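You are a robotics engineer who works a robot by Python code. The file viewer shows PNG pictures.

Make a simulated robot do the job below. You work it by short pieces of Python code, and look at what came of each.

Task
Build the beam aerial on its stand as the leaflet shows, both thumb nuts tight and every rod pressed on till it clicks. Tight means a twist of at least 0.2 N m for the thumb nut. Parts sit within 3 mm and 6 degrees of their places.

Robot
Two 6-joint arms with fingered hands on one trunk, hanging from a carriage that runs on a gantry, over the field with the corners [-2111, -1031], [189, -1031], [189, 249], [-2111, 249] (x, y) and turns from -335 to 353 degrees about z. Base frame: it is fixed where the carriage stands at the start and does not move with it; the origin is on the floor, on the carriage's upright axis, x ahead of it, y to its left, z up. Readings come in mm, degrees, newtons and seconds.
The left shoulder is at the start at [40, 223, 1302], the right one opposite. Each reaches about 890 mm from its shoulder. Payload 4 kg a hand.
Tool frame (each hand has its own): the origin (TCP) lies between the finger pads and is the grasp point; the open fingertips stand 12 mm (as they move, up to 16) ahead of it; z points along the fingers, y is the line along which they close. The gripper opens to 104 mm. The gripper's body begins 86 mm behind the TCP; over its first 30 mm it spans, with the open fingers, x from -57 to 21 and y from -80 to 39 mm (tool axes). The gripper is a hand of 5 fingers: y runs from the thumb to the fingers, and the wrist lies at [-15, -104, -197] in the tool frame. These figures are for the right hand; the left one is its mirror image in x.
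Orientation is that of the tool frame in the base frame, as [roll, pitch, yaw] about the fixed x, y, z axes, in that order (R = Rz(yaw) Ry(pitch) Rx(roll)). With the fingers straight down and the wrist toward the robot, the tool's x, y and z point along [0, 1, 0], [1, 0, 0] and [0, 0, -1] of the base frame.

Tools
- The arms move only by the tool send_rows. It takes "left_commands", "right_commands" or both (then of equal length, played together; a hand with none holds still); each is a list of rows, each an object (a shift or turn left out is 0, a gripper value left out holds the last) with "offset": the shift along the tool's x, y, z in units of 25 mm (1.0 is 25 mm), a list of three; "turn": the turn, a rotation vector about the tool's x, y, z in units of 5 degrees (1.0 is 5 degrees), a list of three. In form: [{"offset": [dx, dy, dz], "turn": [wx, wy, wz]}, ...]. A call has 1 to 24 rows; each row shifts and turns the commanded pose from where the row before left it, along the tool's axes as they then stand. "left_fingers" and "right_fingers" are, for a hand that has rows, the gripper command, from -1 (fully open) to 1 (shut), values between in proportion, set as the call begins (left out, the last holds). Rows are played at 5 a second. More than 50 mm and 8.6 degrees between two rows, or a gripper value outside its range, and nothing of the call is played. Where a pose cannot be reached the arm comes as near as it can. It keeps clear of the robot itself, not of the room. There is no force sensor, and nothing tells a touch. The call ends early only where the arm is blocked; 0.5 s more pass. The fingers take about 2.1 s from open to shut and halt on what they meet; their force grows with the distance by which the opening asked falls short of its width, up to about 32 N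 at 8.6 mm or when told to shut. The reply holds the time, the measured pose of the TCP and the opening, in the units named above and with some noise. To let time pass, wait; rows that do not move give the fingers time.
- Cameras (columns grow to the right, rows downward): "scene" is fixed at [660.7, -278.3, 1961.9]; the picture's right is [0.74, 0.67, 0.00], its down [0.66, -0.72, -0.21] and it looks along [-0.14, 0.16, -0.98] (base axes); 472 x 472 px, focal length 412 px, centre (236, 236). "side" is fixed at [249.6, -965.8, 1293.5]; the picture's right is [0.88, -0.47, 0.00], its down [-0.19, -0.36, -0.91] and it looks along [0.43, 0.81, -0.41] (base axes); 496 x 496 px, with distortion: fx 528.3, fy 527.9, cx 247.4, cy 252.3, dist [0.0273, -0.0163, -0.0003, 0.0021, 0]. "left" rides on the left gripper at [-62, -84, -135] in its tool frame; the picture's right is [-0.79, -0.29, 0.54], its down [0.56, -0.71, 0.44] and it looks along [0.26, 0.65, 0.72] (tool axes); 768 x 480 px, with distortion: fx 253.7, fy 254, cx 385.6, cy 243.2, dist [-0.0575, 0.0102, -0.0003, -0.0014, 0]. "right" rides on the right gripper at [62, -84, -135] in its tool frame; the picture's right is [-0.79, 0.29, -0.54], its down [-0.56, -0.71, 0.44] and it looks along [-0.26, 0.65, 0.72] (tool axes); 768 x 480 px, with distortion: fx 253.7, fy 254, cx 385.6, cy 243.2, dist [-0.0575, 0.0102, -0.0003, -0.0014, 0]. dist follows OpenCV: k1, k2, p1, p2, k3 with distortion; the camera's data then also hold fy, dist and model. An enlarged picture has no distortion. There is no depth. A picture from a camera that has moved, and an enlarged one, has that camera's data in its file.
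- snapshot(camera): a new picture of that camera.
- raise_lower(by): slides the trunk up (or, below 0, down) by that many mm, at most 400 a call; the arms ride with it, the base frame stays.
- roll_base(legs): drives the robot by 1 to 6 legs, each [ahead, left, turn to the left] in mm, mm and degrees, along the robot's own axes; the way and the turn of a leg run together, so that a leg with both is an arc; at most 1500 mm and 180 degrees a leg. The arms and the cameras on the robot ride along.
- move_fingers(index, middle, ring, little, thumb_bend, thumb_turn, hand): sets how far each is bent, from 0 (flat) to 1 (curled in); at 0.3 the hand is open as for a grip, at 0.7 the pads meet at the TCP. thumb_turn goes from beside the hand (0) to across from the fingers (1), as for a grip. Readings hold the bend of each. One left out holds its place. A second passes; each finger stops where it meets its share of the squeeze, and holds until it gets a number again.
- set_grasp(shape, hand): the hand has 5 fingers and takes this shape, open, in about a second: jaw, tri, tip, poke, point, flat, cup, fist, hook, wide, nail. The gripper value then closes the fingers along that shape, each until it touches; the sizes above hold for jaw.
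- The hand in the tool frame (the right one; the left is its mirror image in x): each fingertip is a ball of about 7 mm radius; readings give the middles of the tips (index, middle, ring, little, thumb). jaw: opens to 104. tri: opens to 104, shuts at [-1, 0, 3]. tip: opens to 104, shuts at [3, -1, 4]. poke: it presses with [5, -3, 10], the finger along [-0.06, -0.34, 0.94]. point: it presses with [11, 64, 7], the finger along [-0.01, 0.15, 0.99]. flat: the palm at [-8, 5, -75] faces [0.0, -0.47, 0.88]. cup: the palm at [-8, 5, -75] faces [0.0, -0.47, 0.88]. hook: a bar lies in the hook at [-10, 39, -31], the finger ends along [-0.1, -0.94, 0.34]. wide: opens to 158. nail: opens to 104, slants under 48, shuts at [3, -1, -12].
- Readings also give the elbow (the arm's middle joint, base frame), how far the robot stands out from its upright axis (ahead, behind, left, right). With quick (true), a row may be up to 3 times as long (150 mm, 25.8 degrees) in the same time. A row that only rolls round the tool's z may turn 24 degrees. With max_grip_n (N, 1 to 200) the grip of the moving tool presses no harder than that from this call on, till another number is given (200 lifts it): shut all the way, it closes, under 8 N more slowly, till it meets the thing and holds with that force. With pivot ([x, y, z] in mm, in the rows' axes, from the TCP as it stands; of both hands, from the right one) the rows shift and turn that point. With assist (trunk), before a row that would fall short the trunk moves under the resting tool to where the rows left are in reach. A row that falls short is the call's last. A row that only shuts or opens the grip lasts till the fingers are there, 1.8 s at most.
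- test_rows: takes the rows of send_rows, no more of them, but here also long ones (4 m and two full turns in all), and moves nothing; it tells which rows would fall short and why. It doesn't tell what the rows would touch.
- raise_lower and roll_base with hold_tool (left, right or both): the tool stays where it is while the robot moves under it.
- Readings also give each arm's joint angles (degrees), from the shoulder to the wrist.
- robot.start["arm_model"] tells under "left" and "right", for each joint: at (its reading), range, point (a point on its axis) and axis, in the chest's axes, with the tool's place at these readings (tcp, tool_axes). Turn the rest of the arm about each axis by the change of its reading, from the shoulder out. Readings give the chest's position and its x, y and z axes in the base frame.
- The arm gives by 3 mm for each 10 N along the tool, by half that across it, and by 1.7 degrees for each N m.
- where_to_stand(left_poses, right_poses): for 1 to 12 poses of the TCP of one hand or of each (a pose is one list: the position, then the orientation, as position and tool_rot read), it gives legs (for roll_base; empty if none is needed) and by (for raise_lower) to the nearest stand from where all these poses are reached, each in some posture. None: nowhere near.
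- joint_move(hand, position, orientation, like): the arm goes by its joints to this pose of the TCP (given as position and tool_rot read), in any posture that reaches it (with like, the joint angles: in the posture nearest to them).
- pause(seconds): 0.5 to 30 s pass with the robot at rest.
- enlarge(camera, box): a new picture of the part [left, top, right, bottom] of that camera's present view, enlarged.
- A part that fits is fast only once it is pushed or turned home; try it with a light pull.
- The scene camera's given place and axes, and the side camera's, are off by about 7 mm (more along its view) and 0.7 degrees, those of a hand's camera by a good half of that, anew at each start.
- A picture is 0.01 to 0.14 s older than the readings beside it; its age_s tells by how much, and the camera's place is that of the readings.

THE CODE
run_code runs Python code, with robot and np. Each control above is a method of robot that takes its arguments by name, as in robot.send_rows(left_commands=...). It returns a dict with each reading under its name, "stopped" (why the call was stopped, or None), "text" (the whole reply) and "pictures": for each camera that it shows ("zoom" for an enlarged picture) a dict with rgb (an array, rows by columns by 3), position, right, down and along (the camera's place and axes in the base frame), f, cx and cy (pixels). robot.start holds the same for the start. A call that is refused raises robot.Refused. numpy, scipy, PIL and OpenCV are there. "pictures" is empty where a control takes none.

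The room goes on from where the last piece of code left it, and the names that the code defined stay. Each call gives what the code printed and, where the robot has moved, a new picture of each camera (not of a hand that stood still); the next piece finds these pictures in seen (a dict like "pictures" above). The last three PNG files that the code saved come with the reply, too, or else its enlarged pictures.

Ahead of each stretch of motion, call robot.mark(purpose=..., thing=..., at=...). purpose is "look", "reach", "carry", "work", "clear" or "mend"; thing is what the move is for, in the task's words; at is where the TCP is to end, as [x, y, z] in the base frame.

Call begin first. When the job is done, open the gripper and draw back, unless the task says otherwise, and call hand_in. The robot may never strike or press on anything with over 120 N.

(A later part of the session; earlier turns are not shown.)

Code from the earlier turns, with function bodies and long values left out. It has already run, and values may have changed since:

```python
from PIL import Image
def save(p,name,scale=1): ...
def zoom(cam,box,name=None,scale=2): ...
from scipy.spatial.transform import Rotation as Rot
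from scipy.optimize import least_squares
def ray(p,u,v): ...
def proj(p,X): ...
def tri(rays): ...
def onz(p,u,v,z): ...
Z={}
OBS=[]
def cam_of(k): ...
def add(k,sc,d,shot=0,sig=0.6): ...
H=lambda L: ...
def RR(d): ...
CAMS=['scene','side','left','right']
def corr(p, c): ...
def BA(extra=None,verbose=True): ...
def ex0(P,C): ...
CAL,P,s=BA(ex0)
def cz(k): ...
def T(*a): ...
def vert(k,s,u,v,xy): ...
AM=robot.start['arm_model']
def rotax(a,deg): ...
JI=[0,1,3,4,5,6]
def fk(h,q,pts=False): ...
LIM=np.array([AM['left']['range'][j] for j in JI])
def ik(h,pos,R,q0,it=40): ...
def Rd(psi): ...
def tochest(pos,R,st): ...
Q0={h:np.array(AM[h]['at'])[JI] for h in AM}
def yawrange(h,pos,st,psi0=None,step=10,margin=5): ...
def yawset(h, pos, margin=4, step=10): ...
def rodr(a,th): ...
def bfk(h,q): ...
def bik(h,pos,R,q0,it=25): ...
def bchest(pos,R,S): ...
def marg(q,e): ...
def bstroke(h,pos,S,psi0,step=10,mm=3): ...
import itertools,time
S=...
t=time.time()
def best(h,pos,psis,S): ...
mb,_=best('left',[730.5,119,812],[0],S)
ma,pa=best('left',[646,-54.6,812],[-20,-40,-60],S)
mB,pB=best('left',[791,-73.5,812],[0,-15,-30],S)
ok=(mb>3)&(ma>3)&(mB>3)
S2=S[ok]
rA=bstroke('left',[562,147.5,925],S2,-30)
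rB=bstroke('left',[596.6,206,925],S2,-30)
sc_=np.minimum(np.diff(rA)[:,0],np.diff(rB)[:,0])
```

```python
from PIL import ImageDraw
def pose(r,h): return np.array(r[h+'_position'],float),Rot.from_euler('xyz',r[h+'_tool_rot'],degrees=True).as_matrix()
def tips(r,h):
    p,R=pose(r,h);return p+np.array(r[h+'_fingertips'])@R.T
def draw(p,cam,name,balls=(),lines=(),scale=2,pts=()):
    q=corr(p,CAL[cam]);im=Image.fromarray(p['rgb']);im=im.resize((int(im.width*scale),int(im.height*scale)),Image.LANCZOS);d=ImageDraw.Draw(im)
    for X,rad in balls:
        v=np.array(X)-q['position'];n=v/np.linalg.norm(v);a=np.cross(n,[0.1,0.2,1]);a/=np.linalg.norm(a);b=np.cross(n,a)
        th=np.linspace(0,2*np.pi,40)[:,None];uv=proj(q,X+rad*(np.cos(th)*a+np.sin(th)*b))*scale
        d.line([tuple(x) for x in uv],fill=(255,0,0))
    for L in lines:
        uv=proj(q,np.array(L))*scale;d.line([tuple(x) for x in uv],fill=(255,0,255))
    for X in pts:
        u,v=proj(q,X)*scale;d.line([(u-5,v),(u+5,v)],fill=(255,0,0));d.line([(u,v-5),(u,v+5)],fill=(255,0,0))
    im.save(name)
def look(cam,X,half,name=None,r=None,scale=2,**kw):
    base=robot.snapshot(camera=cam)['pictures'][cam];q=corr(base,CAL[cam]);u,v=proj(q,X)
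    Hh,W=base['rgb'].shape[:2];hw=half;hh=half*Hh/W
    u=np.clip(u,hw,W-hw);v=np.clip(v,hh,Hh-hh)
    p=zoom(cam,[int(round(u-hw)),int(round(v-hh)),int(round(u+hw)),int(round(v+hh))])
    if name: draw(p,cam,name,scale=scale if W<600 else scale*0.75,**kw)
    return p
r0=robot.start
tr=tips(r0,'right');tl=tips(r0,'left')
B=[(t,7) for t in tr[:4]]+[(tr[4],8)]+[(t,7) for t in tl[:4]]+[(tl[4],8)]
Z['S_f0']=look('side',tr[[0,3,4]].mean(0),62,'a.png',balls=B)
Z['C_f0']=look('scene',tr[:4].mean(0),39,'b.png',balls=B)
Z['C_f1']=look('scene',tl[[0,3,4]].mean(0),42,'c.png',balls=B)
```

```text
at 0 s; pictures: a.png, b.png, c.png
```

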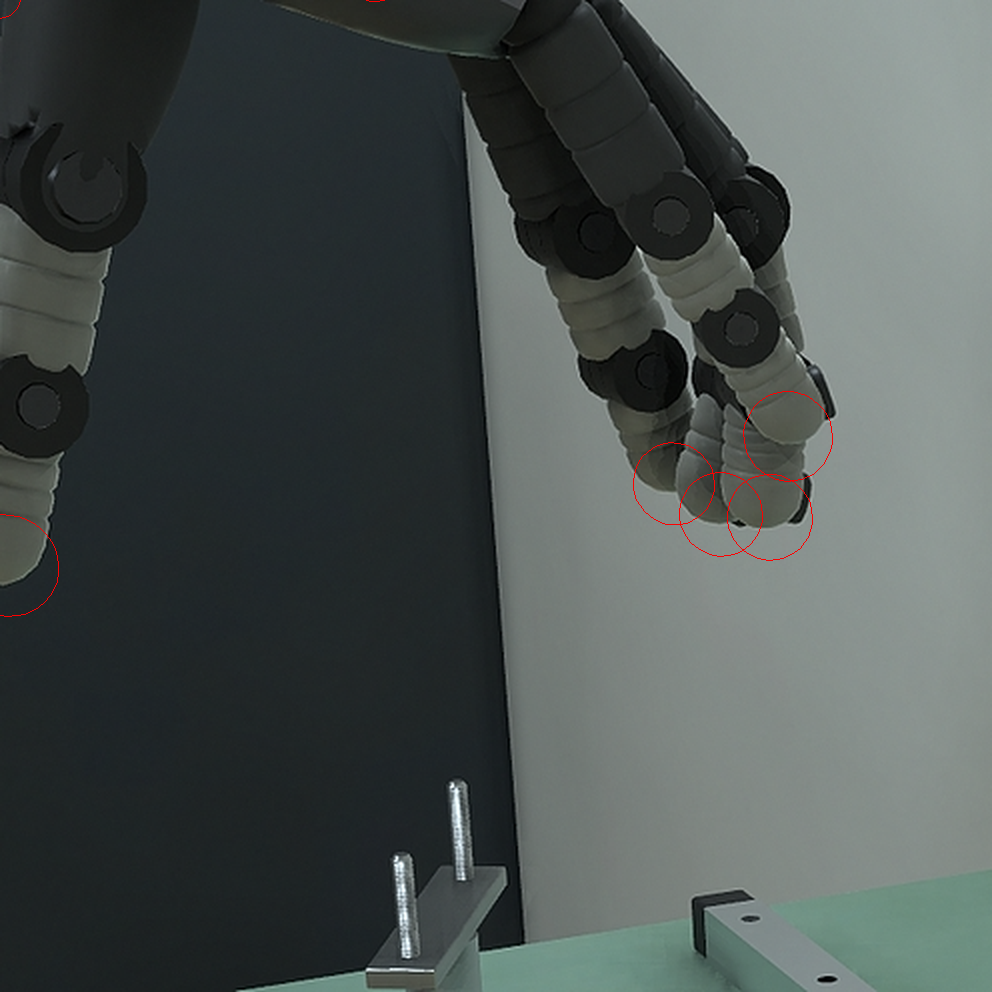

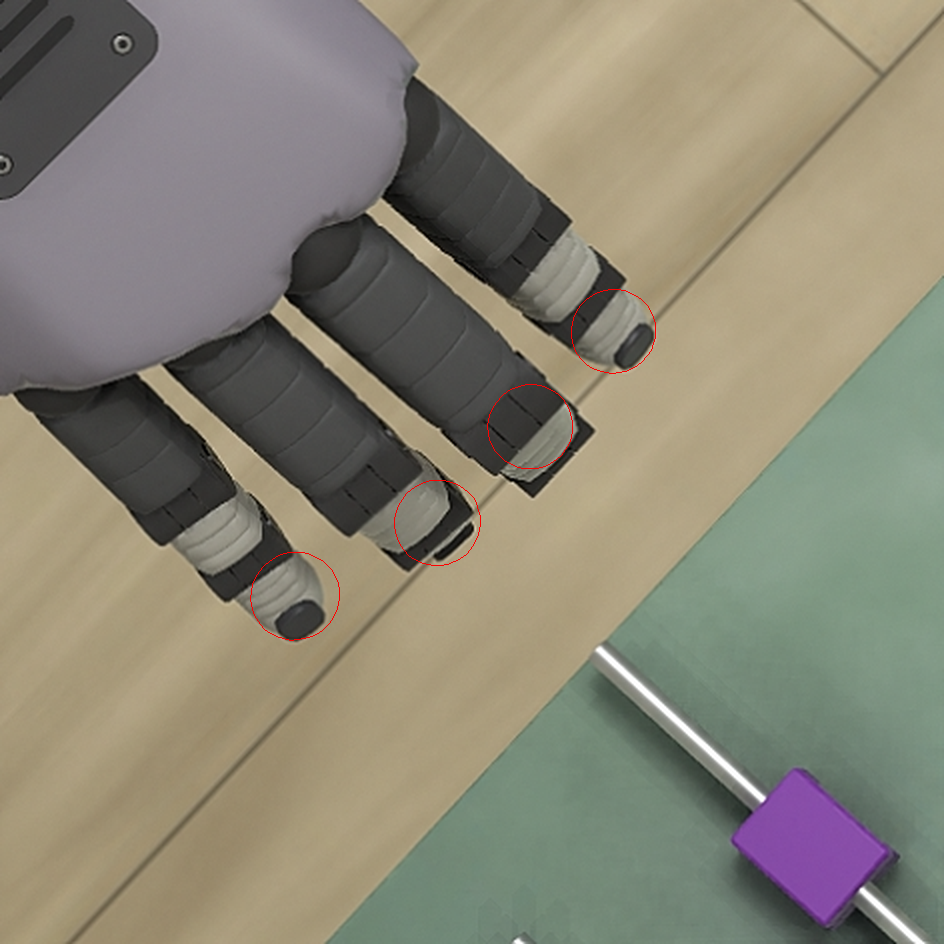

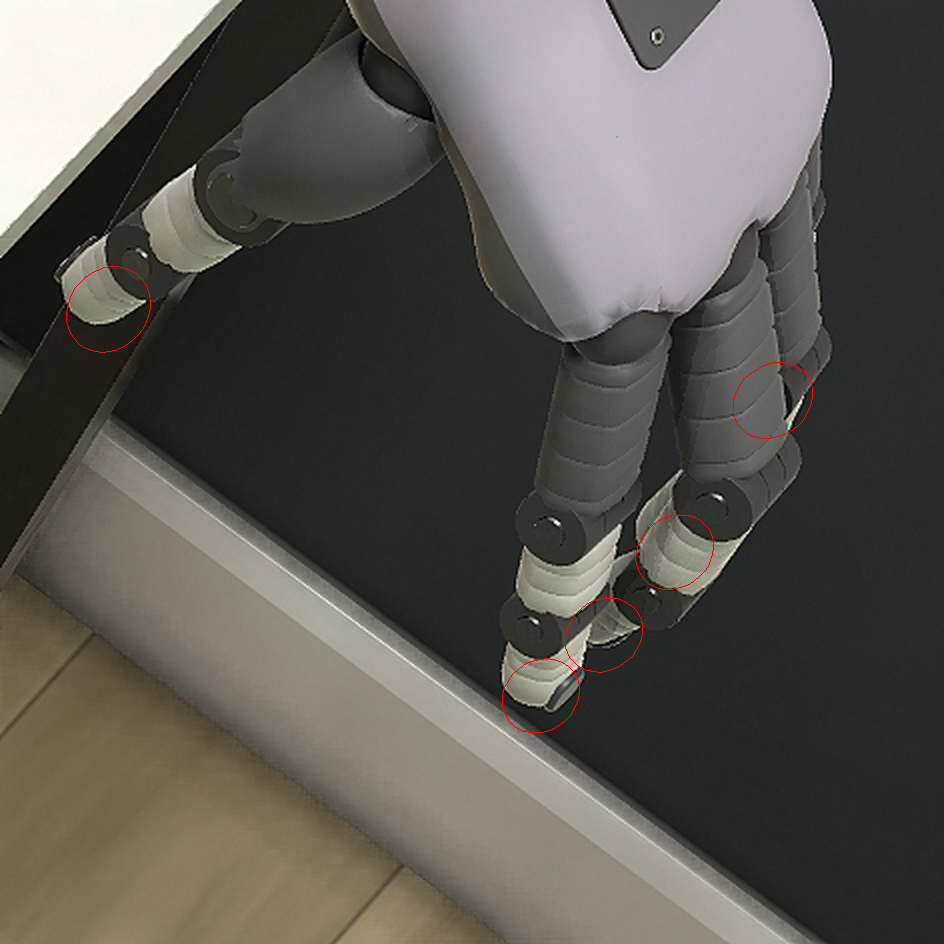

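```python
Z['L_f0']=look('left',tl[[0,1,4]].mean(0)+[-12,0,0],190,'a.png',balls=B[5:])
Z['R_f0']=look('right',tr[[0,1,4]].mean(0)+[-12,0,0],190,'b.png',balls=B[:5])
Z['S_f1']=look('side',tr[4],42,'c.png',balls=B)
```

```text
at 0 s; pictures: a.png, b.png, c.png
```

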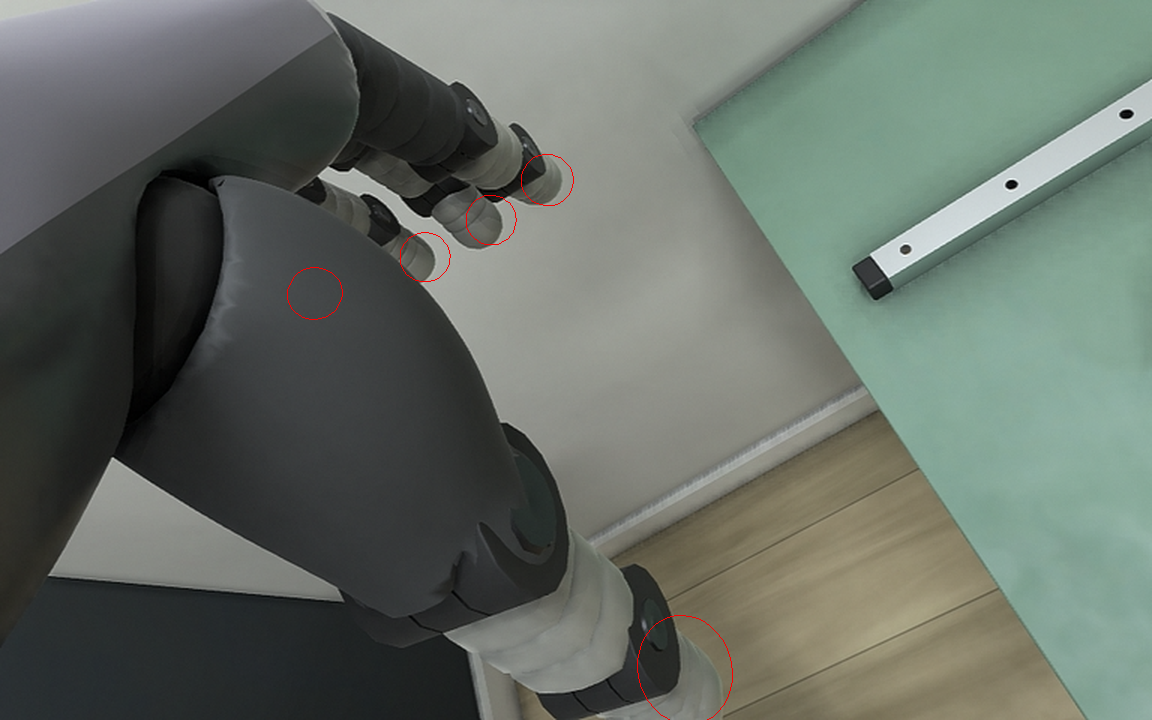

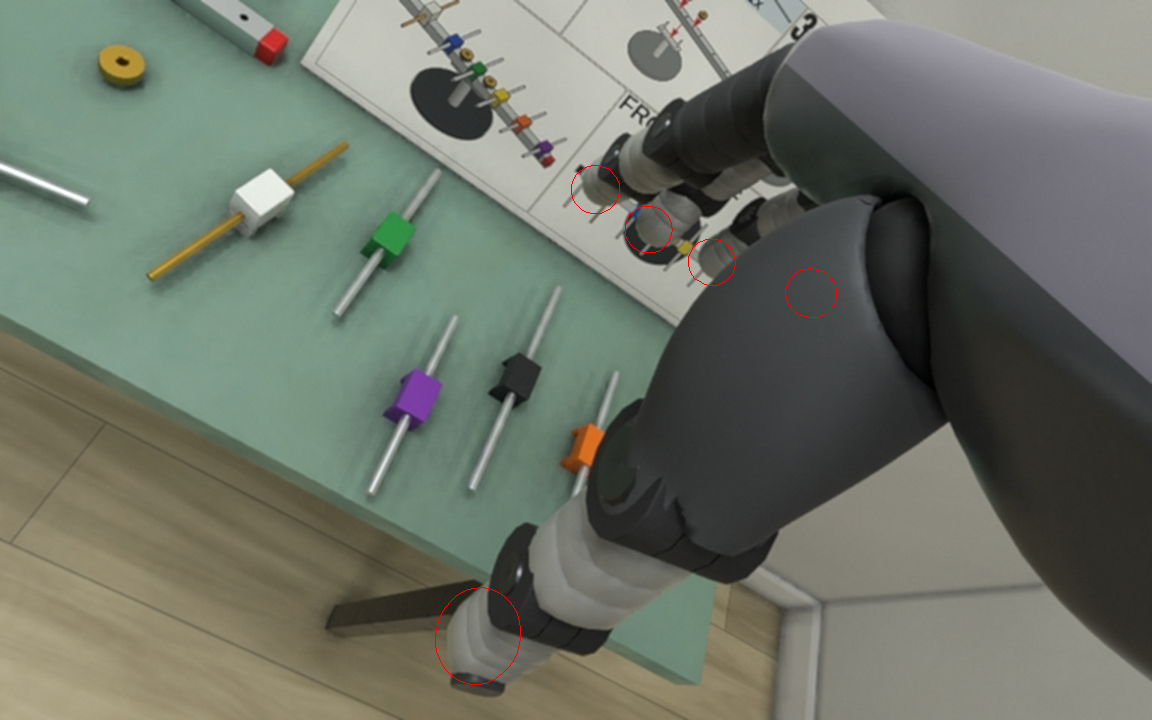

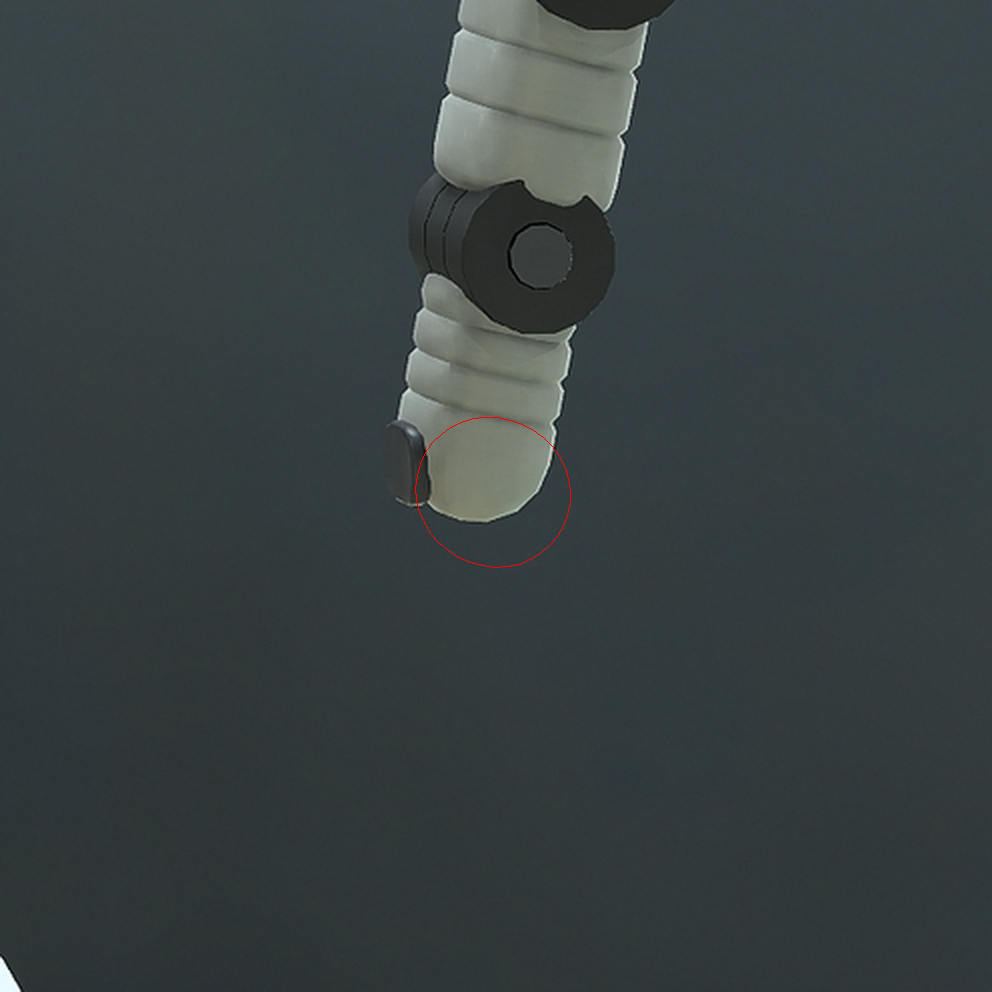

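```python
SHOT={('left',0):pose(r0,'left')[0],('right',0):pose(r0,'right')[0]}   # hand shots: TCP read
TIPS={}  # name -> (hand, shot, world pos from readings)
for i in range(5): TIPS[f'tl0_{i}']=('left',0,tl[i]);TIPS[f'tr0_{i}']=('right',0,tr[i])
add('S_f0',2,{'tr0_2':(763,486),'tr0_1':(718,481),'tr0_3':(786,407)},sig=1.5)
add('S_f1',2,{'tr0_4':(477,446)},sig=2)
add('C_f1',2,{'tl0_4':(100,284),'tl0_0':(540,673)},sig=2)
add('C_f0',2,{'tr0_0':(617,332),'tr0_3':(287,600)},sig=2)
add('L_f0',1.5,{'tl0_0':(538,180),'tl0_1':(478,224),'tl0_2':(411,258)},sig=1.5)
add('L_f0',1.5,{'tl0_4':(675,676)},sig=4)
add('R_f0',1.5,{'tr0_0':(604,185),'tr0_1':(659,225),'tr0_2':(721,256)},sig=1.5)
add('R_f0',1.5,{'tr0_4':(489,635)},sig=4)
def shift(p,c,o):
    R=Rot.from_rotvec(np.radians(c[:3])).as_matrix();q=dict(p)
    q['position']=o+R@(p['position']-o)+c[3:]
    for k in('right','down','along'):q[k]=R@p[k]
    return q
def BA(extra=None,verbose=True):
    names=sorted({o[3] for o in OBS});sh=list(SHOT)
    X0=np.array([TIPS[n][2] if n in TIPS else (P[n] if n in P else tri([ray(corr(o[0],CAL[o[1]]),o[4],o[5]) for o in OBS if o[3]==n])[0]) for n in names])
    n0=24+6*len(sh)
    G={}
    for o in OBS: G.setdefault(id(o[0]),[]).append(o)
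    def un(x): return {c:x[6*i:6*i+6] for i,c in enumerate(CAMS)},{k:x[24+6*i:30+6*i] for i,k in enumerate(sh)},dict(zip(names,x[n0:].reshape(-1,3)))
    def f(x):
        C,SH,Pp=un(x);r=[]
        for g in G.values():
            p,c,s=g[0][:3];q=corr(p,C[c])
            if (c,s) in SH:q=shift(q,SH[c,s],SHOT[c,s])
            r+=list(((np.atleast_2d(proj(q,np.array([Pp[o[3]] for o in g])))-[o[4:6] for o in g])/np.array([[o[6]] for o in g])).ravel())
        for c in CAMS:
            k=1 if c in('scene','side') else 0.55
            r+=list(C[c][:3]/(0.45*k))+list(C[c][3:]/(np.array([4,4,7])*k))
        for k in sh: r+=list(SH[k][:3]/0.1)+list(SH[k][3:]/0.4)
        for n in names:
            if n in TIPS:
                h,s,X=TIPS[n];c=SH[h,s];r+=list((Pp[n]-X-c[3:]-np.cross(np.radians(c[:3]),X-SHOT[h,s]))/0.5)
        if extra: r+=extra(Pp,C)
        return np.array(r)
    s=least_squares(f,np.r_[np.concatenate([CAL[c] for c in CAMS]),np.zeros(6*len(sh)),X0.ravel()],method='lm')
    C,SH,Pp=un(s.x)
    if verbose:
        print('rms',np.sqrt(np.mean(s.fun[:2*len(OBS)]**2)))
        for c in C: print(c,C[c])
        for k in SH: print(k,SH[k])
    return C,Pp,s
CAL,P,s=BA(ex0)
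for n in ['h0','h4','h8','sA','sB','nA','nB','blue0']: print(n,P[n])
print(np.linalg.norm(P['h0']-P['h8'])/6)
for n in TIPS:
    if n in P: print(n,P[n]-TIPS[n][2])
S=np.array([[180*f,-180*f,-20*f,1492] for f in np.linspace(0,1,6)])
q,e=bik('left',*bchest([592.6,423.7,1129],Rd(0),S),Q0['left'],40);print(q,e)
print('wall?',[onz(corr(robot.start['pictures']['left'],CAL['left']),u,v,800) for u,v in[(431,207),(642,55)]])
```

```text
rms 0.3871835671997998
scene [0.35 0.58 0.29 2.46 2.29 8.34]
side [ 0.05  0.26 -0.11  0.44  0.07 -1.13]
left [-0.03  0.19  0.28  3.89  2.11 10.99]
right [-0.47  0.24 -0.23 -1.19  0.96 -3.54]
('left', 0) [ 0.03  0.01 -0.02 -0.11  0.02 -0.14]
('right', 0) [-0.07  0.04 -0.04  0.08 -0.02  0.17]
h0 [732.02 322.57 819.06]
h4 [732.16 118.11 819.05]
h8 [732.23 -86.01 819.05]
sA [563.66 147.12 919.41]
sB [598.49 205.63 919.4 ]
nA [647.25 -55.22 812.78]
nB [791.97 -74.7  812.8 ]
blue0 [ 554.32 -573.69  818.09]
68.09776549958588
tl0_0 [-0.2  -0.08 -0.23]
tr0_0 [ 0.43 -0.01 -0.06]
tl0_1 [-0.3   0.36 -0.17]
tr0_1 [ 0.19 -0.21  0.51]
tl0_2 [0.01 0.06 0.02]
tr0_2 [-0.01  0.14  0.3 ]
tr0_3 [ 0.15 -0.39  0.05]
tl0_4 [-0.09 -0.21 -0.14]
tr0_4 [-0.21  0.19  0.35]
[[ 24.32  24.52  91.    24.43 -78.23   0.43]
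 [  9.22  43.67 100.24  38.07 -70.23  11.58]
 [-20.05  74.49 105.98  52.   -42.3   32.25]
 [-31.03  87.47 112.22  74.43 -30.6   23.77]
 [-36.02  88.8  121.26  81.29 -31.53  21.71]
 [-11.7   69.08 132.59  73.21 -82.7   29.19]] [  0.     0.    18.94 178.16 322.63 410.42]
wall? [array([933.04, 385.98, 800.  ]), array([ 933.17, -131.13,  800.  ])]
at 0 s; pictures: none, as the robot has not moved
```

```python
from scipy.spatial.transform import Slerp
CMD={'left':(np.array([592.5,424.7,1129.7]),Rd(0)),'right':(np.array([439.9,-283.9,1129.7]),Rd(0))}
LAST=robot.start; LOG=[]
def rows_from(cur,poses):
    p,R=cur;rows=[]
    for p2,R2 in poses:
        rows.append({'offset':[float(x) for x in R.T@(p2-p)/25],'turn':[float(x) for x in np.degrees(Rot.from_matrix(R.T@R2).as_rotvec())/5]})
        p,R=p2,R2
    return rows
def plan(cur,wps,v=42,w=7.8,blend=40,n=None,ease=True):
    # wps: list of (pos,R); corners rounded; returns list of poses
    Pp=[np.array(cur[0],float)]+[np.array(x[0],float) for x in wps];Rr=[cur[1]]+[x[1] for x in wps]
    k=len(Pp)-1;sl=Slerp(np.arange(k+1),Rot.from_matrix(Rr))
    L=[np.linalg.norm(Pp[i+1]-Pp[i]) for i in range(k)]
    def lin(t):
        i=min(int(t),k-1);return Pp[i]+(t-i)*(Pp[i+1]-Pp[i])
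    ts=np.linspace(0,k,200*k+1);X=np.array([lin(t) for t in ts])
    for i in range(1,k):
        b=min(blend,0.48*L[i-1],0.48*L[i])
        if b<0.3: continue
        t0=i-b/L[i-1];t1=i+b/L[i];m=(ts>=t0)&(ts<=t1);tt=ts[m]
        u=np.where(tt<i,0.5*(tt-t0)/(i-t0),0.5+0.5*(tt-i)/(t1-i))[:,None]
        X[m]=(1-u)**2*lin(t0)+2*u*(1-u)*Pp[i]+u**2*lin(t1)
    Rs=sl(ts);dw=np.degrees((Rs[:-1].inv()*Rs[1:]).magnitude())
    vv=np.array(v if np.ndim(v) else [v]*k,float)[np.minimum(ts[:-1].astype(int),k-1)]
    c=np.r_[0,np.cumsum(np.maximum(np.linalg.norm(np.diff(X,axis=0),axis=1)/vv,dw/w)+1e-9)]
    tot=c[-1]
    if n is None: n=max(1,int(np.ceil(tot+(1.2 if ease and tot>1.5 else 0)-1e-6)))
    wgt=np.ones(n)
    if ease and n>=4: wgt[0]=0.55;wgt[-1]=0.4;wgt[-2]=0.85
    s=np.cumsum(wgt)/wgt.sum()*tot;t=np.clip(np.interp(s,c,ts),0,k);t[-1]=k
    return [(np.array([np.interp(a,ts,X[:,j]) for j in range(3)]),sl(a).as_matrix()) for a in t]
def report(r,hs):
    for h in hs:
        p,R=pose(r,h);cp,cR=CMD[h]
        print(h,'pos',p,'err',p-cp,'rerr',np.degrees(Rot.from_matrix(R@cR.T).as_rotvec()),'gap',r[h+'_finger_gap'],'q',np.array(r[h+'_joint angles'])[JI].round(0))
    print('stopped',r['stopped'],'t',r['clock'],'chest',r['chest position'])
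def play(L=None,R=None,lf=None,rf=None,quiet=False,**kw):
    global LAST
    n=max(len(L or []),len(R or []));i=0
    if L and len(L)<n: L=L+[L[-1]]*(n-len(L))
    if R and len(R)<n: R=R+[R[-1]]*(n-len(R))
    while i<n:
        a=dict(kw)
        if L: a['left_commands']=rows_from(CMD['left'],L[i:i+24])
        if R: a['right_commands']=rows_from(CMD['right'],R[i:i+24])
        if lf is not None:a['left_fingers']=lf
        if rf is not None:a['right_fingers']=rf
        r=robot.send_rows(**a);LAST=r;LOG.append({k:v for k,v in r.items() if k!='pictures'})
        if L: CMD['left']=L[i:i+24][-1]
        if R: CMD['right']=R[i:i+24][-1]
        i+=24
        if r['stopped']:
            print('STOPPED',r['stopped']);print(r['text']);break
    if not quiet: report(r,[h for h,x in(('left',L),('right',R)) if x])
    return r
def go(h,wps,f=None,v=42,w=7.8,blend=40,n=None,ease=True,**kw):
    ps=plan(CMD[h],wps,v,w,blend,n,ease)
    return play(L=ps,lf=f,**kw) if h=='left' else play(R=ps,rf=f,**kw)
def test(h,wps,**kw):
    ps=plan(CMD[h],wps,**kw);rows=rows_from(CMD[h],ps)[:24]
    r=robot.test_rows(**{h+'_commands':rows});print(len(ps),r['text'])
def gv(mm): return float(np.clip(1-2*mm/104,-1,1))
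def mark(pu,th,at): robot.mark(purpose=pu,thing=th,at=[float(x) for x in at])
def leg(dx,dy,th):
    t=np.radians(th)
    if abs(t)<1e-6: return [dx,dy,0]
    V=np.array([[np.sin(t),-(1-np.cos(t))],[1-np.cos(t),np.sin(t)]])/t
    a=np.linalg.solve(V,[dx,dy]);return [float(a[0]),float(a[1]),float(th)]
print(leg(180,-180,-20))
W1=np.array([690,205,990.])
S=np.array([[0,0,0,1302],[0,0,0,1400]]+[[180*f,-180*f,-20*f,1485] for f in np.linspace(0,1,6)])
q,e=bik('left',*bchest(W1,Rd(0),S),Q0['left'],40);print(q,e)
test('left',[(W1,Rd(0))])
```

```text
[209.58449954538145, -146.75264647358563, -20.0]
[[ 43.03  -8.17  73.57  -8.27 -79.76   2.35]
 [ 38.17  -7.39  63.61  -8.16 -65.01   3.62]
 [ 38.3   -6.51  47.43  -8.63 -49.07   5.83]
 [ 26.51   0.97  67.93  -1.73 -57.54   4.3 ]
 [ 15.64  10.47  82.53   5.65 -61.55   7.47]
 [  3.26  22.45  93.69  13.36 -60.74  15.32]
 [-12.82  37.47 101.64  19.29 -53.03  29.31]
 [-36.16  56.56 104.82  14.4  -35.99  57.58]] [0.   0.   0.   0.   0.   0.   0.   0.01]
8 every row is in reach
left fingertips at the last pose, as now bent (base frame): [[748.0, 194.0, 987.0], [749.0, 215.0, 986.0], [749.0, 236.0, 990.0], [745.0, 260.0, 1008.0], [631.0, 205.0, 988.0]]
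at 0 s; pictures: scene, side
```

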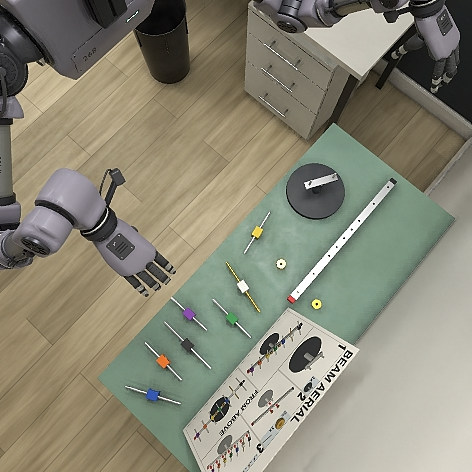

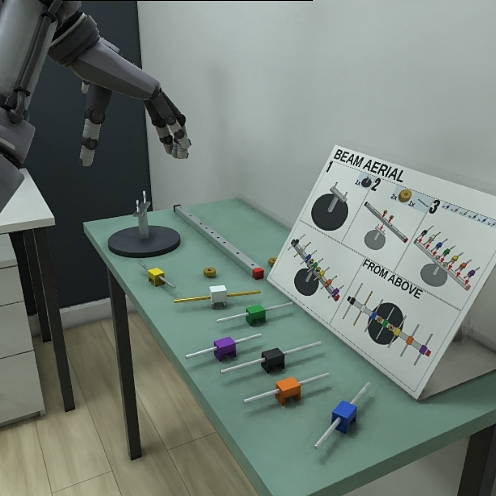

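```python
mark('reach','boom',[732,118,813])
r=robot.set_grasp(shape='tri',hand='left');print(r['left_fingertips'],r['left_bend'])
W1=np.array([712,165,975.])
r=go('left',[(W1,Rd(0))],f=gv(42))
print(r['left_fingertips'],r['left_bend']);print(r['text'])
```

```text
[[-10.8, 58.3, 3.0], [9.5, 59.7, 3.8], [25.4, -8.2, -50.6], [41.2, -10.5, -55.4], [-0.1, -59.1, 1.8]] [0.3, 0.3, 0.92, 0.92, 0.3, 0.98]
left pos [711.4 163.3 974.9] err [-0.6 -1.7 -0.1] rerr [0.1 0.1 0.1] gap 41.0 q [ 46. -12.  63. -12. -73.   6.]
stopped None t 3.2 chest [-0.3, -0.6, 1302.2]
[[-8.3, 27.8, 4.1], [9.9, 28.5, 4.1], [25.8, -7.0, -54.8], [42.8, -9.8, -61.4], [0.5, -28.7, 2.7]] [0.54, 0.54, 0.95, 0.96, 0.54, 1.0]
clock: 3.2
left_position: [711.4, 163.3, 974.9]
left_tool_rot: [-179.9, -0.1, 90.1]
left_finger_gap: 41.0
left_shape: tri
left_bend: [0.54, 0.54, 0.95, 0.96, 0.54, 1.0]
left_fingertips: [[-8.3, 27.8, 4.1], [9.9, 28.5, 4.1], [25.8, -7.0, -54.8], [42.8, -9.8, -61.4], [0.5, -28.7, 2.7]]
left_joint angles: [46.4, -12.0, 0.0, 63.2, -12.4, -73.2, 5.6]
left_elbow: [307.4, 151.8, 1089.8]
right_position: [439.8, -285.2, 1128.4]
right_tool_rot: [179.9, 0.0, 90.0]
right_finger_gap: 103.5
right_shape: jaw
right_bend: [0.3, 0.3, 0.3, 0.3, 0.3, 0.98]
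right_fingertips: [[10.9, 57.7, 3.4], [-9.9, 58.4, 4.3], [-31.5, 59.0, 0.1], [-54.4, 54.0, -18.5], [-0.4, -59.0, 1.5]]
right_joint angles: [30.7, 46.1, 0.0, 127.0, -130.7, 109.1, -152.7]
right_elbow: [185.5, -471.8, 1112.3]
left joints allow a turn about the tool's z of: [60.0, -70.0]
trunk travel left (down, up): [-475.0, 325.0]
robot x, y, heading: [-1.4, 2.0, -0.2]
stands out: [776.0, 94.0, 289.0, 551.0]
chest position: [-0.3, -0.6, 1302.2]
chest axes: [[1.0, 0.0, -0.0001], [0.0, 1.0, 0.0], [0.0001, 0.0, 1.0]]
at 3 s; pictures: scene, left, side
```

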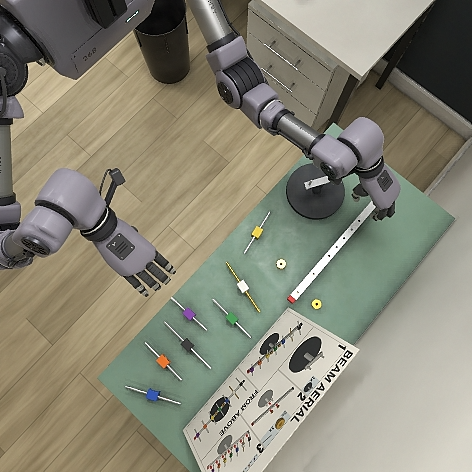

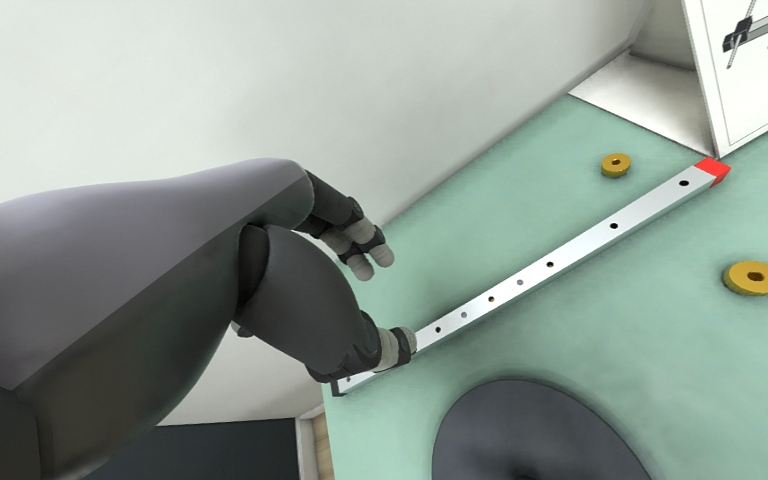

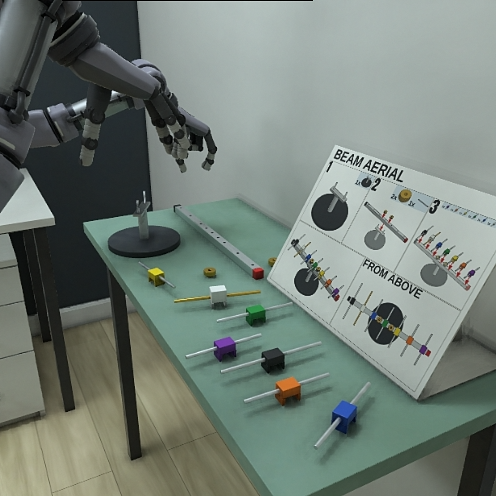

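```python
from scipy import ndimage as ndi
def findhole(p,cam,X,rad=3.25,search=3.0,q=None,nrm=(0,0,1)):
    # fit the rim of a round hole lying level at X; returns its picture centre and a score
    q=q or corr(p,CAL[cam]);g=ndi.gaussian_filter(p['rgb'].astype(float),(0.6,0.6,0))
    th=np.linspace(0,2*np.pi,48,endpoint=False);C=np.c_[np.cos(th),np.sin(th),0*th]
    c0=proj(q,X);ring=proj(q,X+rad*C)-c0;rp=np.linalg.norm(ring,axis=1)
    e=ring/rp[:,None]*max(0.9,0.12*rp.min())
    def sm(uv): return np.stack([ndi.map_coordinates(g[...,k],[uv[...,1]-.5,uv[...,0]-.5],order=1,mode='nearest') for k in range(3)],-1)
    def score(D):
        a=sm(c0+D[:,None]+ring+e);b=sm(c0+D[:,None]+ring-e)
        return np.sqrt(np.clip((a-b).mean(-1),0,None)+1).mean(1)
    s=search*rp.max()/rad;c=np.zeros(2)
    for span,n in((s,41),(s/12,11),(s/50,11)):
        D=c+np.array(list(itertools.product(np.linspace(-span,span,n),repeat=2)));sc=score(D);c=D[sc.argmax()]
    return c0+c,c,sc.max()
def addshot(h,s,r):
    SHOT[h,s]=pose(r,h)[0];t=tips(r,h)
    for i in range(5): TIPS[f't{h[0]}{s}_{i}']=(h,s,t[i])
    return t
t=addshot('left',1,LAST);B=[(x,7) for x in t[:2]]+[(t[4],8)]
Z['L1a']=zoom('left',[330,170,580,350]);Z['L1b']=zoom('left',[540,140,768,300])
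for k in['L1a','L1b']:
    for n in [f'h{i}' for i in range(2,9)]+['nA','nB']:
        u,v=proj(cz(k),P[n])
        if 20<u<748 and 20<v<460:
            uv,d,sc=findhole(Z[k],'left',P[n],3.25 if n[0]=='h' else 3.8);print(k,n,uv,d,round(sc,1))
            OBS.append((Z[k],'left',1,n,uv[0],uv[1],0.6))
draw(Z['L1a'],'left','a.png',balls=B,pts=[P[f'h{i}'] for i in range(9)],scale=1.5)
Z['S_f2']=look('side',t[[0,1,4]].mean(0),42,'b.png',balls=B)
Z['C_f2']=look('scene',t[[0,1,4]].mean(0),39,'c.png',balls=B)
```

```text
L1a h2 [331.22 417.48] [1.5  0.44] 11.1
L1a h3 [398.22 379.7 ] [1.96 0.69] 8.5
L1a h4 [469.77 339.35] [2.91 0.41] 11.9
L1a h5 [546.05 296.21] [ 3.89 -0.07] 9.8
L1a h6 [627.62 250.35] [ 4.82 -0.46] 12.2
L1b h6 [ 64.68 368.89] [ 5.18 -0.58] 12.4
L1b h7 [259.14 259.19] [ 7.61 -1.67] 12.2
L1b h8 [484.73 131.89] [11.02 -2.83] 11.6
L1b nA [712.18 409.  ] [11.18 -0.27] 6.3
L1b nB [267.97  75.63] [ 6.81 -2.3 ] 6.2
at 3 s; pictures: a.png, b.png, c.png
```

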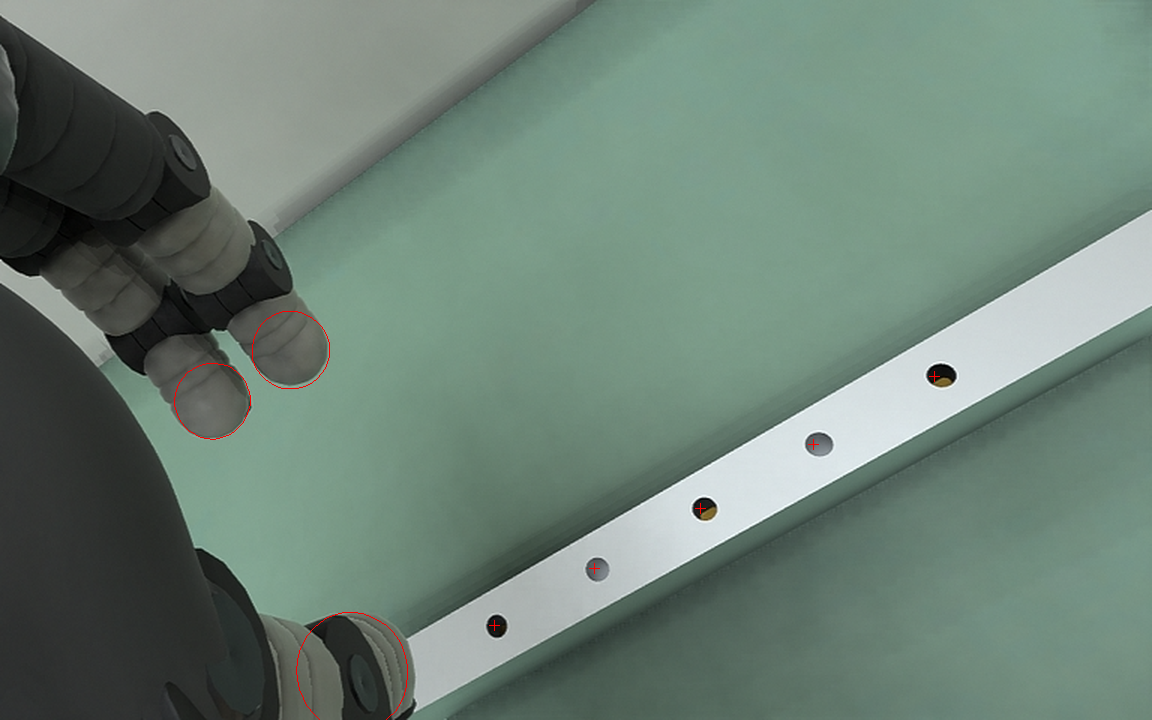

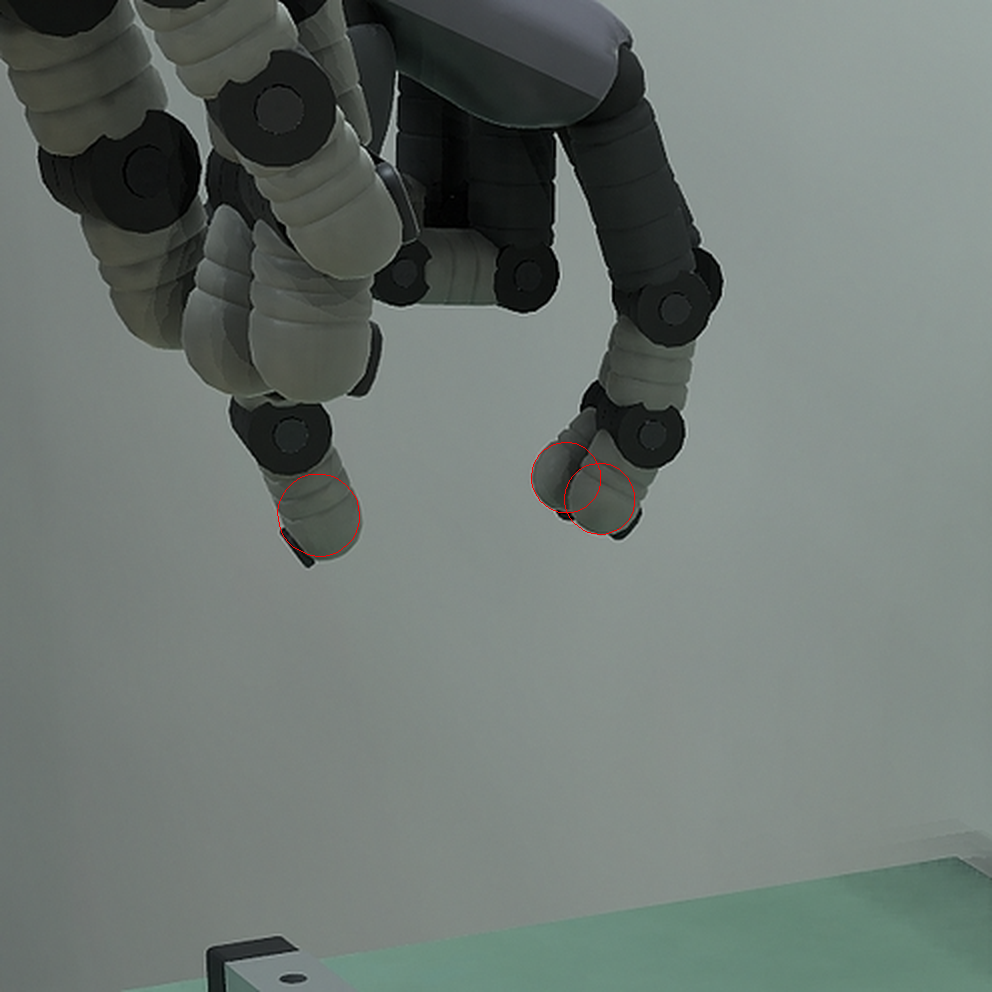

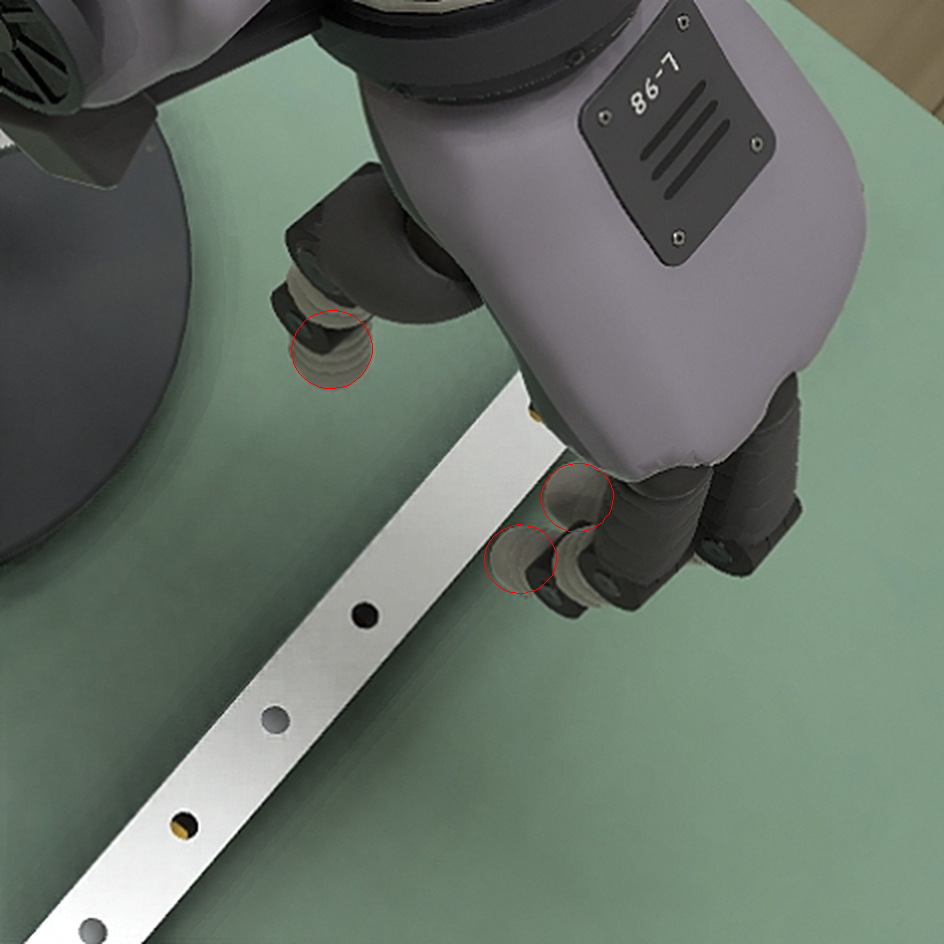

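```python
add('S_f2',2,{'tl1_4':(321,517),'tl1_0':(601,498),'tl1_1':(567,476)},shot=1,sig=1.5)
add('C_f2',2,{'tl1_4':(331,349),'tl1_0':(523,558),'tl1_1':(580,497)},shot=1,sig=1.5)
add('L1a',1.5,{'tl1_0':(289,347),'tl1_1':(214,401)},shot=1,sig=1.5)
NC=9
def corr(p,c):
    R=np.c_[p['right'],p['down'],p['along']]
    U,_,Vt=np.linalg.svd(R);R=U@Vt
    R2=R@Rot.from_rotvec(np.radians(c[:3])).as_matrix()
    q=dict(p);q['position']=np.array(p['position'])+R@c[3:6];q['right'],q['down'],q['along']=R2.T
    if len(c)>6:
        q['f']=p['f']*(1+c[6]/100)
        if 'fy' in p:q['fy']=p['fy']*(1+c[6]/100)
        q['cx']=p['cx']+p['f']*c[7]/100;q['cy']=p['cy']+p['f']*c[8]/100
    return q
CAL={c:np.r_[CAL[c],0,0,0] for c in CAMS}
def BA(extra=None,verbose=True):
    names=sorted({o[3] for o in OBS});sh=list(SHOT);m=4*NC
    X0=np.array([TIPS[n][2] if n in TIPS else (P[n] if n in P else tri([ray(corr(o[0],CAL[o[1]]),o[4],o[5]) for o in OBS if o[3]==n])[0]) for n in names])
    n0=m+6*len(sh)
    G={}
    for o in OBS: G.setdefault(id(o[0]),[]).append(o)
    def un(x): return {c:x[NC*i:NC*i+NC] for i,c in enumerate(CAMS)},{k:x[m+6*i:m+6+6*i] for i,k in enumerate(sh)},dict(zip(names,x[n0:].reshape(-1,3)))
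    def f(x):
        C,SH,Pp=un(x);r=[]
        for g in G.values():
            p,c,s=g[0][:3];q=corr(p,C[c])
            if (c,s) in SH:q=shift(q,SH[c,s],SHOT[c,s])
            r+=list(((np.atleast_2d(proj(q,np.array([Pp[o[3]] for o in g])))-[o[4:6] for o in g])/np.array([[o[6]] for o in g])).ravel())
        for c in CAMS:
            k=1 if c in('scene','side') else 0.55
            r+=list(C[c][:3]/(0.45*k))+list(C[c][3:6]/(np.array([4,4,10])*k))+list(C[c][6:]/[1.0,0.3,0.3])
        for k in sh: r+=list(SH[k][:3]/0.1)+list(SH[k][3:]/0.4)
        for n in names:
            if n in TIPS:
                h,s,X=TIPS[n];c=SH[h,s];r+=list((Pp[n]-X-c[3:]-np.cross(np.radians(c[:3]),X-SHOT[h,s]))/0.4)
        if extra: r+=extra(Pp,C)
        return np.array(r)
    s=least_squares(f,np.r_[np.concatenate([CAL[c] for c in CAMS]),np.zeros(6*len(sh)),X0.ravel()],method='lm')
    C,SH,Pp=un(s.x)
    if verbose:
        print('rms',np.sqrt(np.mean(s.fun[:2*len(OBS)]**2)),'cost',s.cost)
        for c in C: print(c,C[c])
        for k in SH: print(k,SH[k])
    return C,Pp,s
CAL,P,s=BA(ex0)
for n in ['h0','h4','h8','sA','sB','nA','nB','blue0']: print(n,P[n])
print(np.linalg.norm(P['h0']-P['h8'])/6)
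for n in TIPS:
    if n in P: print(n,P[n]-TIPS[n][2])
```

```text
rms 0.3750286045795149 cost 32.50282449363052
scene [ 0.46  0.55  0.32  3.05  2.62  6.08  0.22  0.04 -0.14]
side [ 0.01  0.29 -0.07 -0.27 -0.14  2.98 -0.4   0.01  0.03]
left [ 0.01  0.25  0.28  3.16  2.36 11.11  0.42 -0.25 -0.04]
right [-0.44  0.26 -0.22 -1.45  0.64 -3.55 -0.04 -0.04 -0.2 ]
('left', 0) [-0.06  0.04 -0.08 -0.18 -0.13  0.07]
('right', 0) [-0.07  0.04 -0.05  0.03 -0.03  0.08]
('left', 1) [ 0.07 -0.02  0.06  0.11  0.16 -0.13]
h0 [731.67 321.97 819.28]
h4 [731.74 117.69 819.27]
h8 [731.59 -86.68 819.28]
sA [563.48 146.91 919.52]
sB [598.39 205.48 919.5 ]
nA [646.98 -55.45 812.88]
nB [791.36 -75.21 812.9 ]
blue0 [ 553.71 -573.27  818.43]
68.10817402231928
tl0_0 [-0.25 -0.21 -0.05]
tr0_0 [ 0.25 -0.04 -0.09]
tl0_1 [-0.36  0.06 -0.05]
tr0_1 [ 0.1  -0.18  0.3 ]
tl0_2 [-0.1  -0.19  0.05]
tr0_2 [-0.09  0.08  0.14]
tr0_3 [ 0.01 -0.36 -0.07]
tl0_4 [-0.08 -0.17  0.13]
tr0_4 [-0.13  0.14  0.2 ]
tl1_0 [0.28 0.23 0.08]
tl1_1 [ 0.08  0.13 -0.09]
tl1_4 [ 0.05 -0.   -0.22]
at 3 s; pictures: none, as the robot has not moved
```

```python
S=np.array([[180*f,-180*f,-20*f,1302] for f in np.linspace(0,1,5)]+[[180,-180,-20,z] for z in(1400,1490)]+[[0,0,0,1490]]+[[180*f,-180*f,-20*f,1490] for f in np.linspace(0.25,1,4)])
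q,e=bik('left',*bchest(W1,Rd(0),S),Q0['left'],60);print(np.c_[S,q,e].round(0))
S=np.array([[180,-180,-20,z] for z in(1470,1480,1490,1500)])
for X,ps in[([732,118,815],0),([581,176,930],-30.8),([647,-55,812],-45),([791,-75,812],-20)]:
    q,e=bik('left',*bchest(X,Rd(ps),S),Q0['left'],60);print(X,ps);print(np.c_[q,e].round(0))
print(bstroke('left',[563.5,147,920],S,-30,5),bstroke('left',[598.4,205.5,920],S,-30,5))
```

```text
[[   0.   -0.   -0. 1302.   46.  -12.   63.  -12.  -73.    6.    0.]
 [  45.  -45.   -5. 1302.   35.   -2.   86.   -5.  -84.    4.    0.]
 [  90.  -90.  -10. 1302.   23.   14.  104.    7.  -90.   11.    0.]
 [ 135. -135.  -15. 1302.    3.   41.  119.   26.  -83.   32.    0.]
 [ 180. -180.  -20. 1302.  -12.   59.  131.   44.  -79.   45.  132.]
 [ 180. -180.  -20. 1400.  -41.   73.  115.   14.  -41.   76.    0.]
 [ 180. -180.  -20. 1490.  -23.   42.  102.   16.  -46.   40.    0.]
 [   0.    0.    0. 1490.   49.   -9.   22.  -16.  -35.   15.    0.]
 [  45.  -45.   -5. 1490.   29.   -1.   60.   -5.  -52.    7.    0.]
 [  90.  -90.  -10. 1490.   15.   10.   80.    3.  -58.   10.    0.]
 [ 135. -135.  -15. 1490.   -1.   24.   94.   12.  -57.   20.    0.]
 [ 180. -180.  -20. 1490.  -23.   42.  102.   16.  -46.   40.    0.]]
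[732, 118, 815] 0
[[ -4.  20.  70.   7. -31.  23.   0.]
 [ -3.  19.  67.   7. -29.  22.   0.]
 [ -2.  19.  64.   7. -27.  21.   0.]
 [ -1.  18.  60.   7. -25.  21.   0.]]
[581, 176, 930] -30.8
[[-52.  56. 107.  21. -14.  27.   0.]
 [-49.  53. 107.  27. -16.  19.   0.]
 [-47.  51. 106.  32. -17.  12.   0.]
 [-44.  53.  85. -72.  12. 116.   0.]]
[647, -55, 812] -45
[[ -9.   8.  86.  29. -45. -36.   0.]
 [ -8.   8.  83.  30. -44. -38.   0.]
 [ -7.   7.  81.  31. -42. -39.   0.]
 [ -6.   7.  78.  32. -41. -41.   0.]]
[791, -75, 812] -20
[[ 15.   4.  55.   7. -33.  -4.   0.]
 [ 16.   4.  51.   7. -31.  -5.   0.]
 [ 18.   4.  47.   8. -28.  -5.   0.]
 [ 19.   4.  43.   8. -25.  -6.   0.]]
[[-145.   85.]
 [ -30.  -30.]
 [ -30.  -30.]
 [-145.   85.]] [[-145.   85.]
 [-145.   85.]
 [-145.   85.]
 [-145.   85.]]
at 3 s; pictures: none, as the robot has not moved
```

```python
def marg(q,e):
    m=np.minimum(q-LIM[:,0],LIM[:,1]-q); m[:,2]=np.minimum(m[:,2],q[:,2]-25)
    m=np.c_[m,np.abs(q[:,4])-22]
    return np.where(e<0.5,m.min(1),-1)
def bstroke(h,pos,S,psi0,step=10,mm=3,rate=2.0):
    q0,e=bik(h,*bchest(pos,Rd(psi0),S),Q0[h],40);ok0=marg(q0,e)>mm;out=[]
    for sg in(-1,1):
        q=q0.copy();ok=ok0.copy();n=np.zeros(len(S))
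        for k in range(1,int(240/step)):
            q2,e=bik(h,*bchest(pos,Rd(psi0+sg*k*step),S),q,8)
            ok&=(marg(q2,e)>mm)&(np.abs(q2-q).max(1)<rate*step);n+=ok;q=q2
            if not ok.any():break
        out.append(psi0+sg*n*step)
    return np.array(out).T
S=np.array(list(itertools.product([60,90,120,150,180],[-240,-200,-160,-120,-80,-40,0],[-25,-20,-15,-10,-5,0,5],[1380,1410,1440,1470,1500])),float)
mb,_=best('left',[732,118,812],[0],S); ma,pa=best('left',[647,-55,810],[-20,-40,-60],S); mB,pB=best('left',[791,-75,810],[0,-15,-30],S)
ok=(mb>3)&(ma>3)&(mB>3);S2=S[ok];print(ok.sum())
rA=bstroke('left',[563.5,147,922],S2,-30);rB=bstroke('left',[598.4,205.5,922],S2,-30)
sc_=np.minimum(np.diff(rA)[:,0],np.diff(rB)[:,0])
for i in np.argsort(-sc_)[:18]: print(S2[i],rA[i],rB[i],mb[ok][i].round(),ma[ok][i].round(),pa[ok][i],mB[ok][i].round(),pB[ok][i])
```

```text
351
[ 180.  -40.  -25. 1470.] [-150.  100.] [-150.  100.] 14.0 20.0 -60 8.0 0
[ 180.  -40.  -20. 1470.] [-140.  110.] [-140.  110.] 13.0 16.0 -60 4.0 -30
[ 180. -160.  -15. 1470.] [-140.  110.] [-140.  110.] 11.0 27.0 -60 12.0 -30
[ 180. -160.  -10. 1470.] [-130.  120.] [-130.  120.] 11.0 23.0 -60 9.0 -30
[ 180. -200.  -10. 1470.] [-130.  120.] [-130.  120.] 10.0 28.0 -60 12.0 -30
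[ 150. -120.  -20. 1470.] [-140.  110.] [-140.  110.] 11.0 27.0 -60 7.0 -30
[ 150. -160.  -15. 1470.] [-140.  110.] [-140.  120.] 10.0 28.0 -60 4.0 -30
[ 180. -120.  -15. 1470.] [-140.  110.] [-140.  110.] 12.0 22.0 -60 9.0 -30
[ 180. -120.  -10. 1470.] [-130.  120.] [-130.  120.] 12.0 18.0 -60 4.0 -30
[ 180.  -80.  -20. 1470.] [-140.  110.] [-150.  110.] 13.0 21.0 -60 8.0 -30
[ 180. -160.  -10. 1440.] [-130.  110.] [-130.  110.] 18.0 23.0 -60 17.0 -30
[ 180.    0.  -25. 1440.] [-140.  100.] [-150.   90.] 21.0 15.0 -60 12.0 0
[ 150.  -80.  -20. 1440.] [-140.  100.] [-140.  100.] 18.0 22.0 -60 13.0 -30
[ 180. -200.  -10. 1440.] [-130.  110.] [-130.  110.] 17.0 28.0 -60 19.0 -30
[ 180. -240.   -5. 1470.] [-120.  120.] [-130.  140.] 10.0 28.0 -60 4.0 -15
[ 180.  -40.  -20. 1440.] [-140.  100.] [-140.  100.] 20.0 15.0 -60 13.0 -30
[ 150. -200.  -10. 1440.] [-130.  110.] [-120.  120.] 15.0 29.0 -60 14.0 -30
[ 120. -120.  -20. 1440.] [-140.  100.] [-140.  100.] 16.0 28.0 -60 10.0 -30
at 3 s; pictures: none, as the robot has not moved
```

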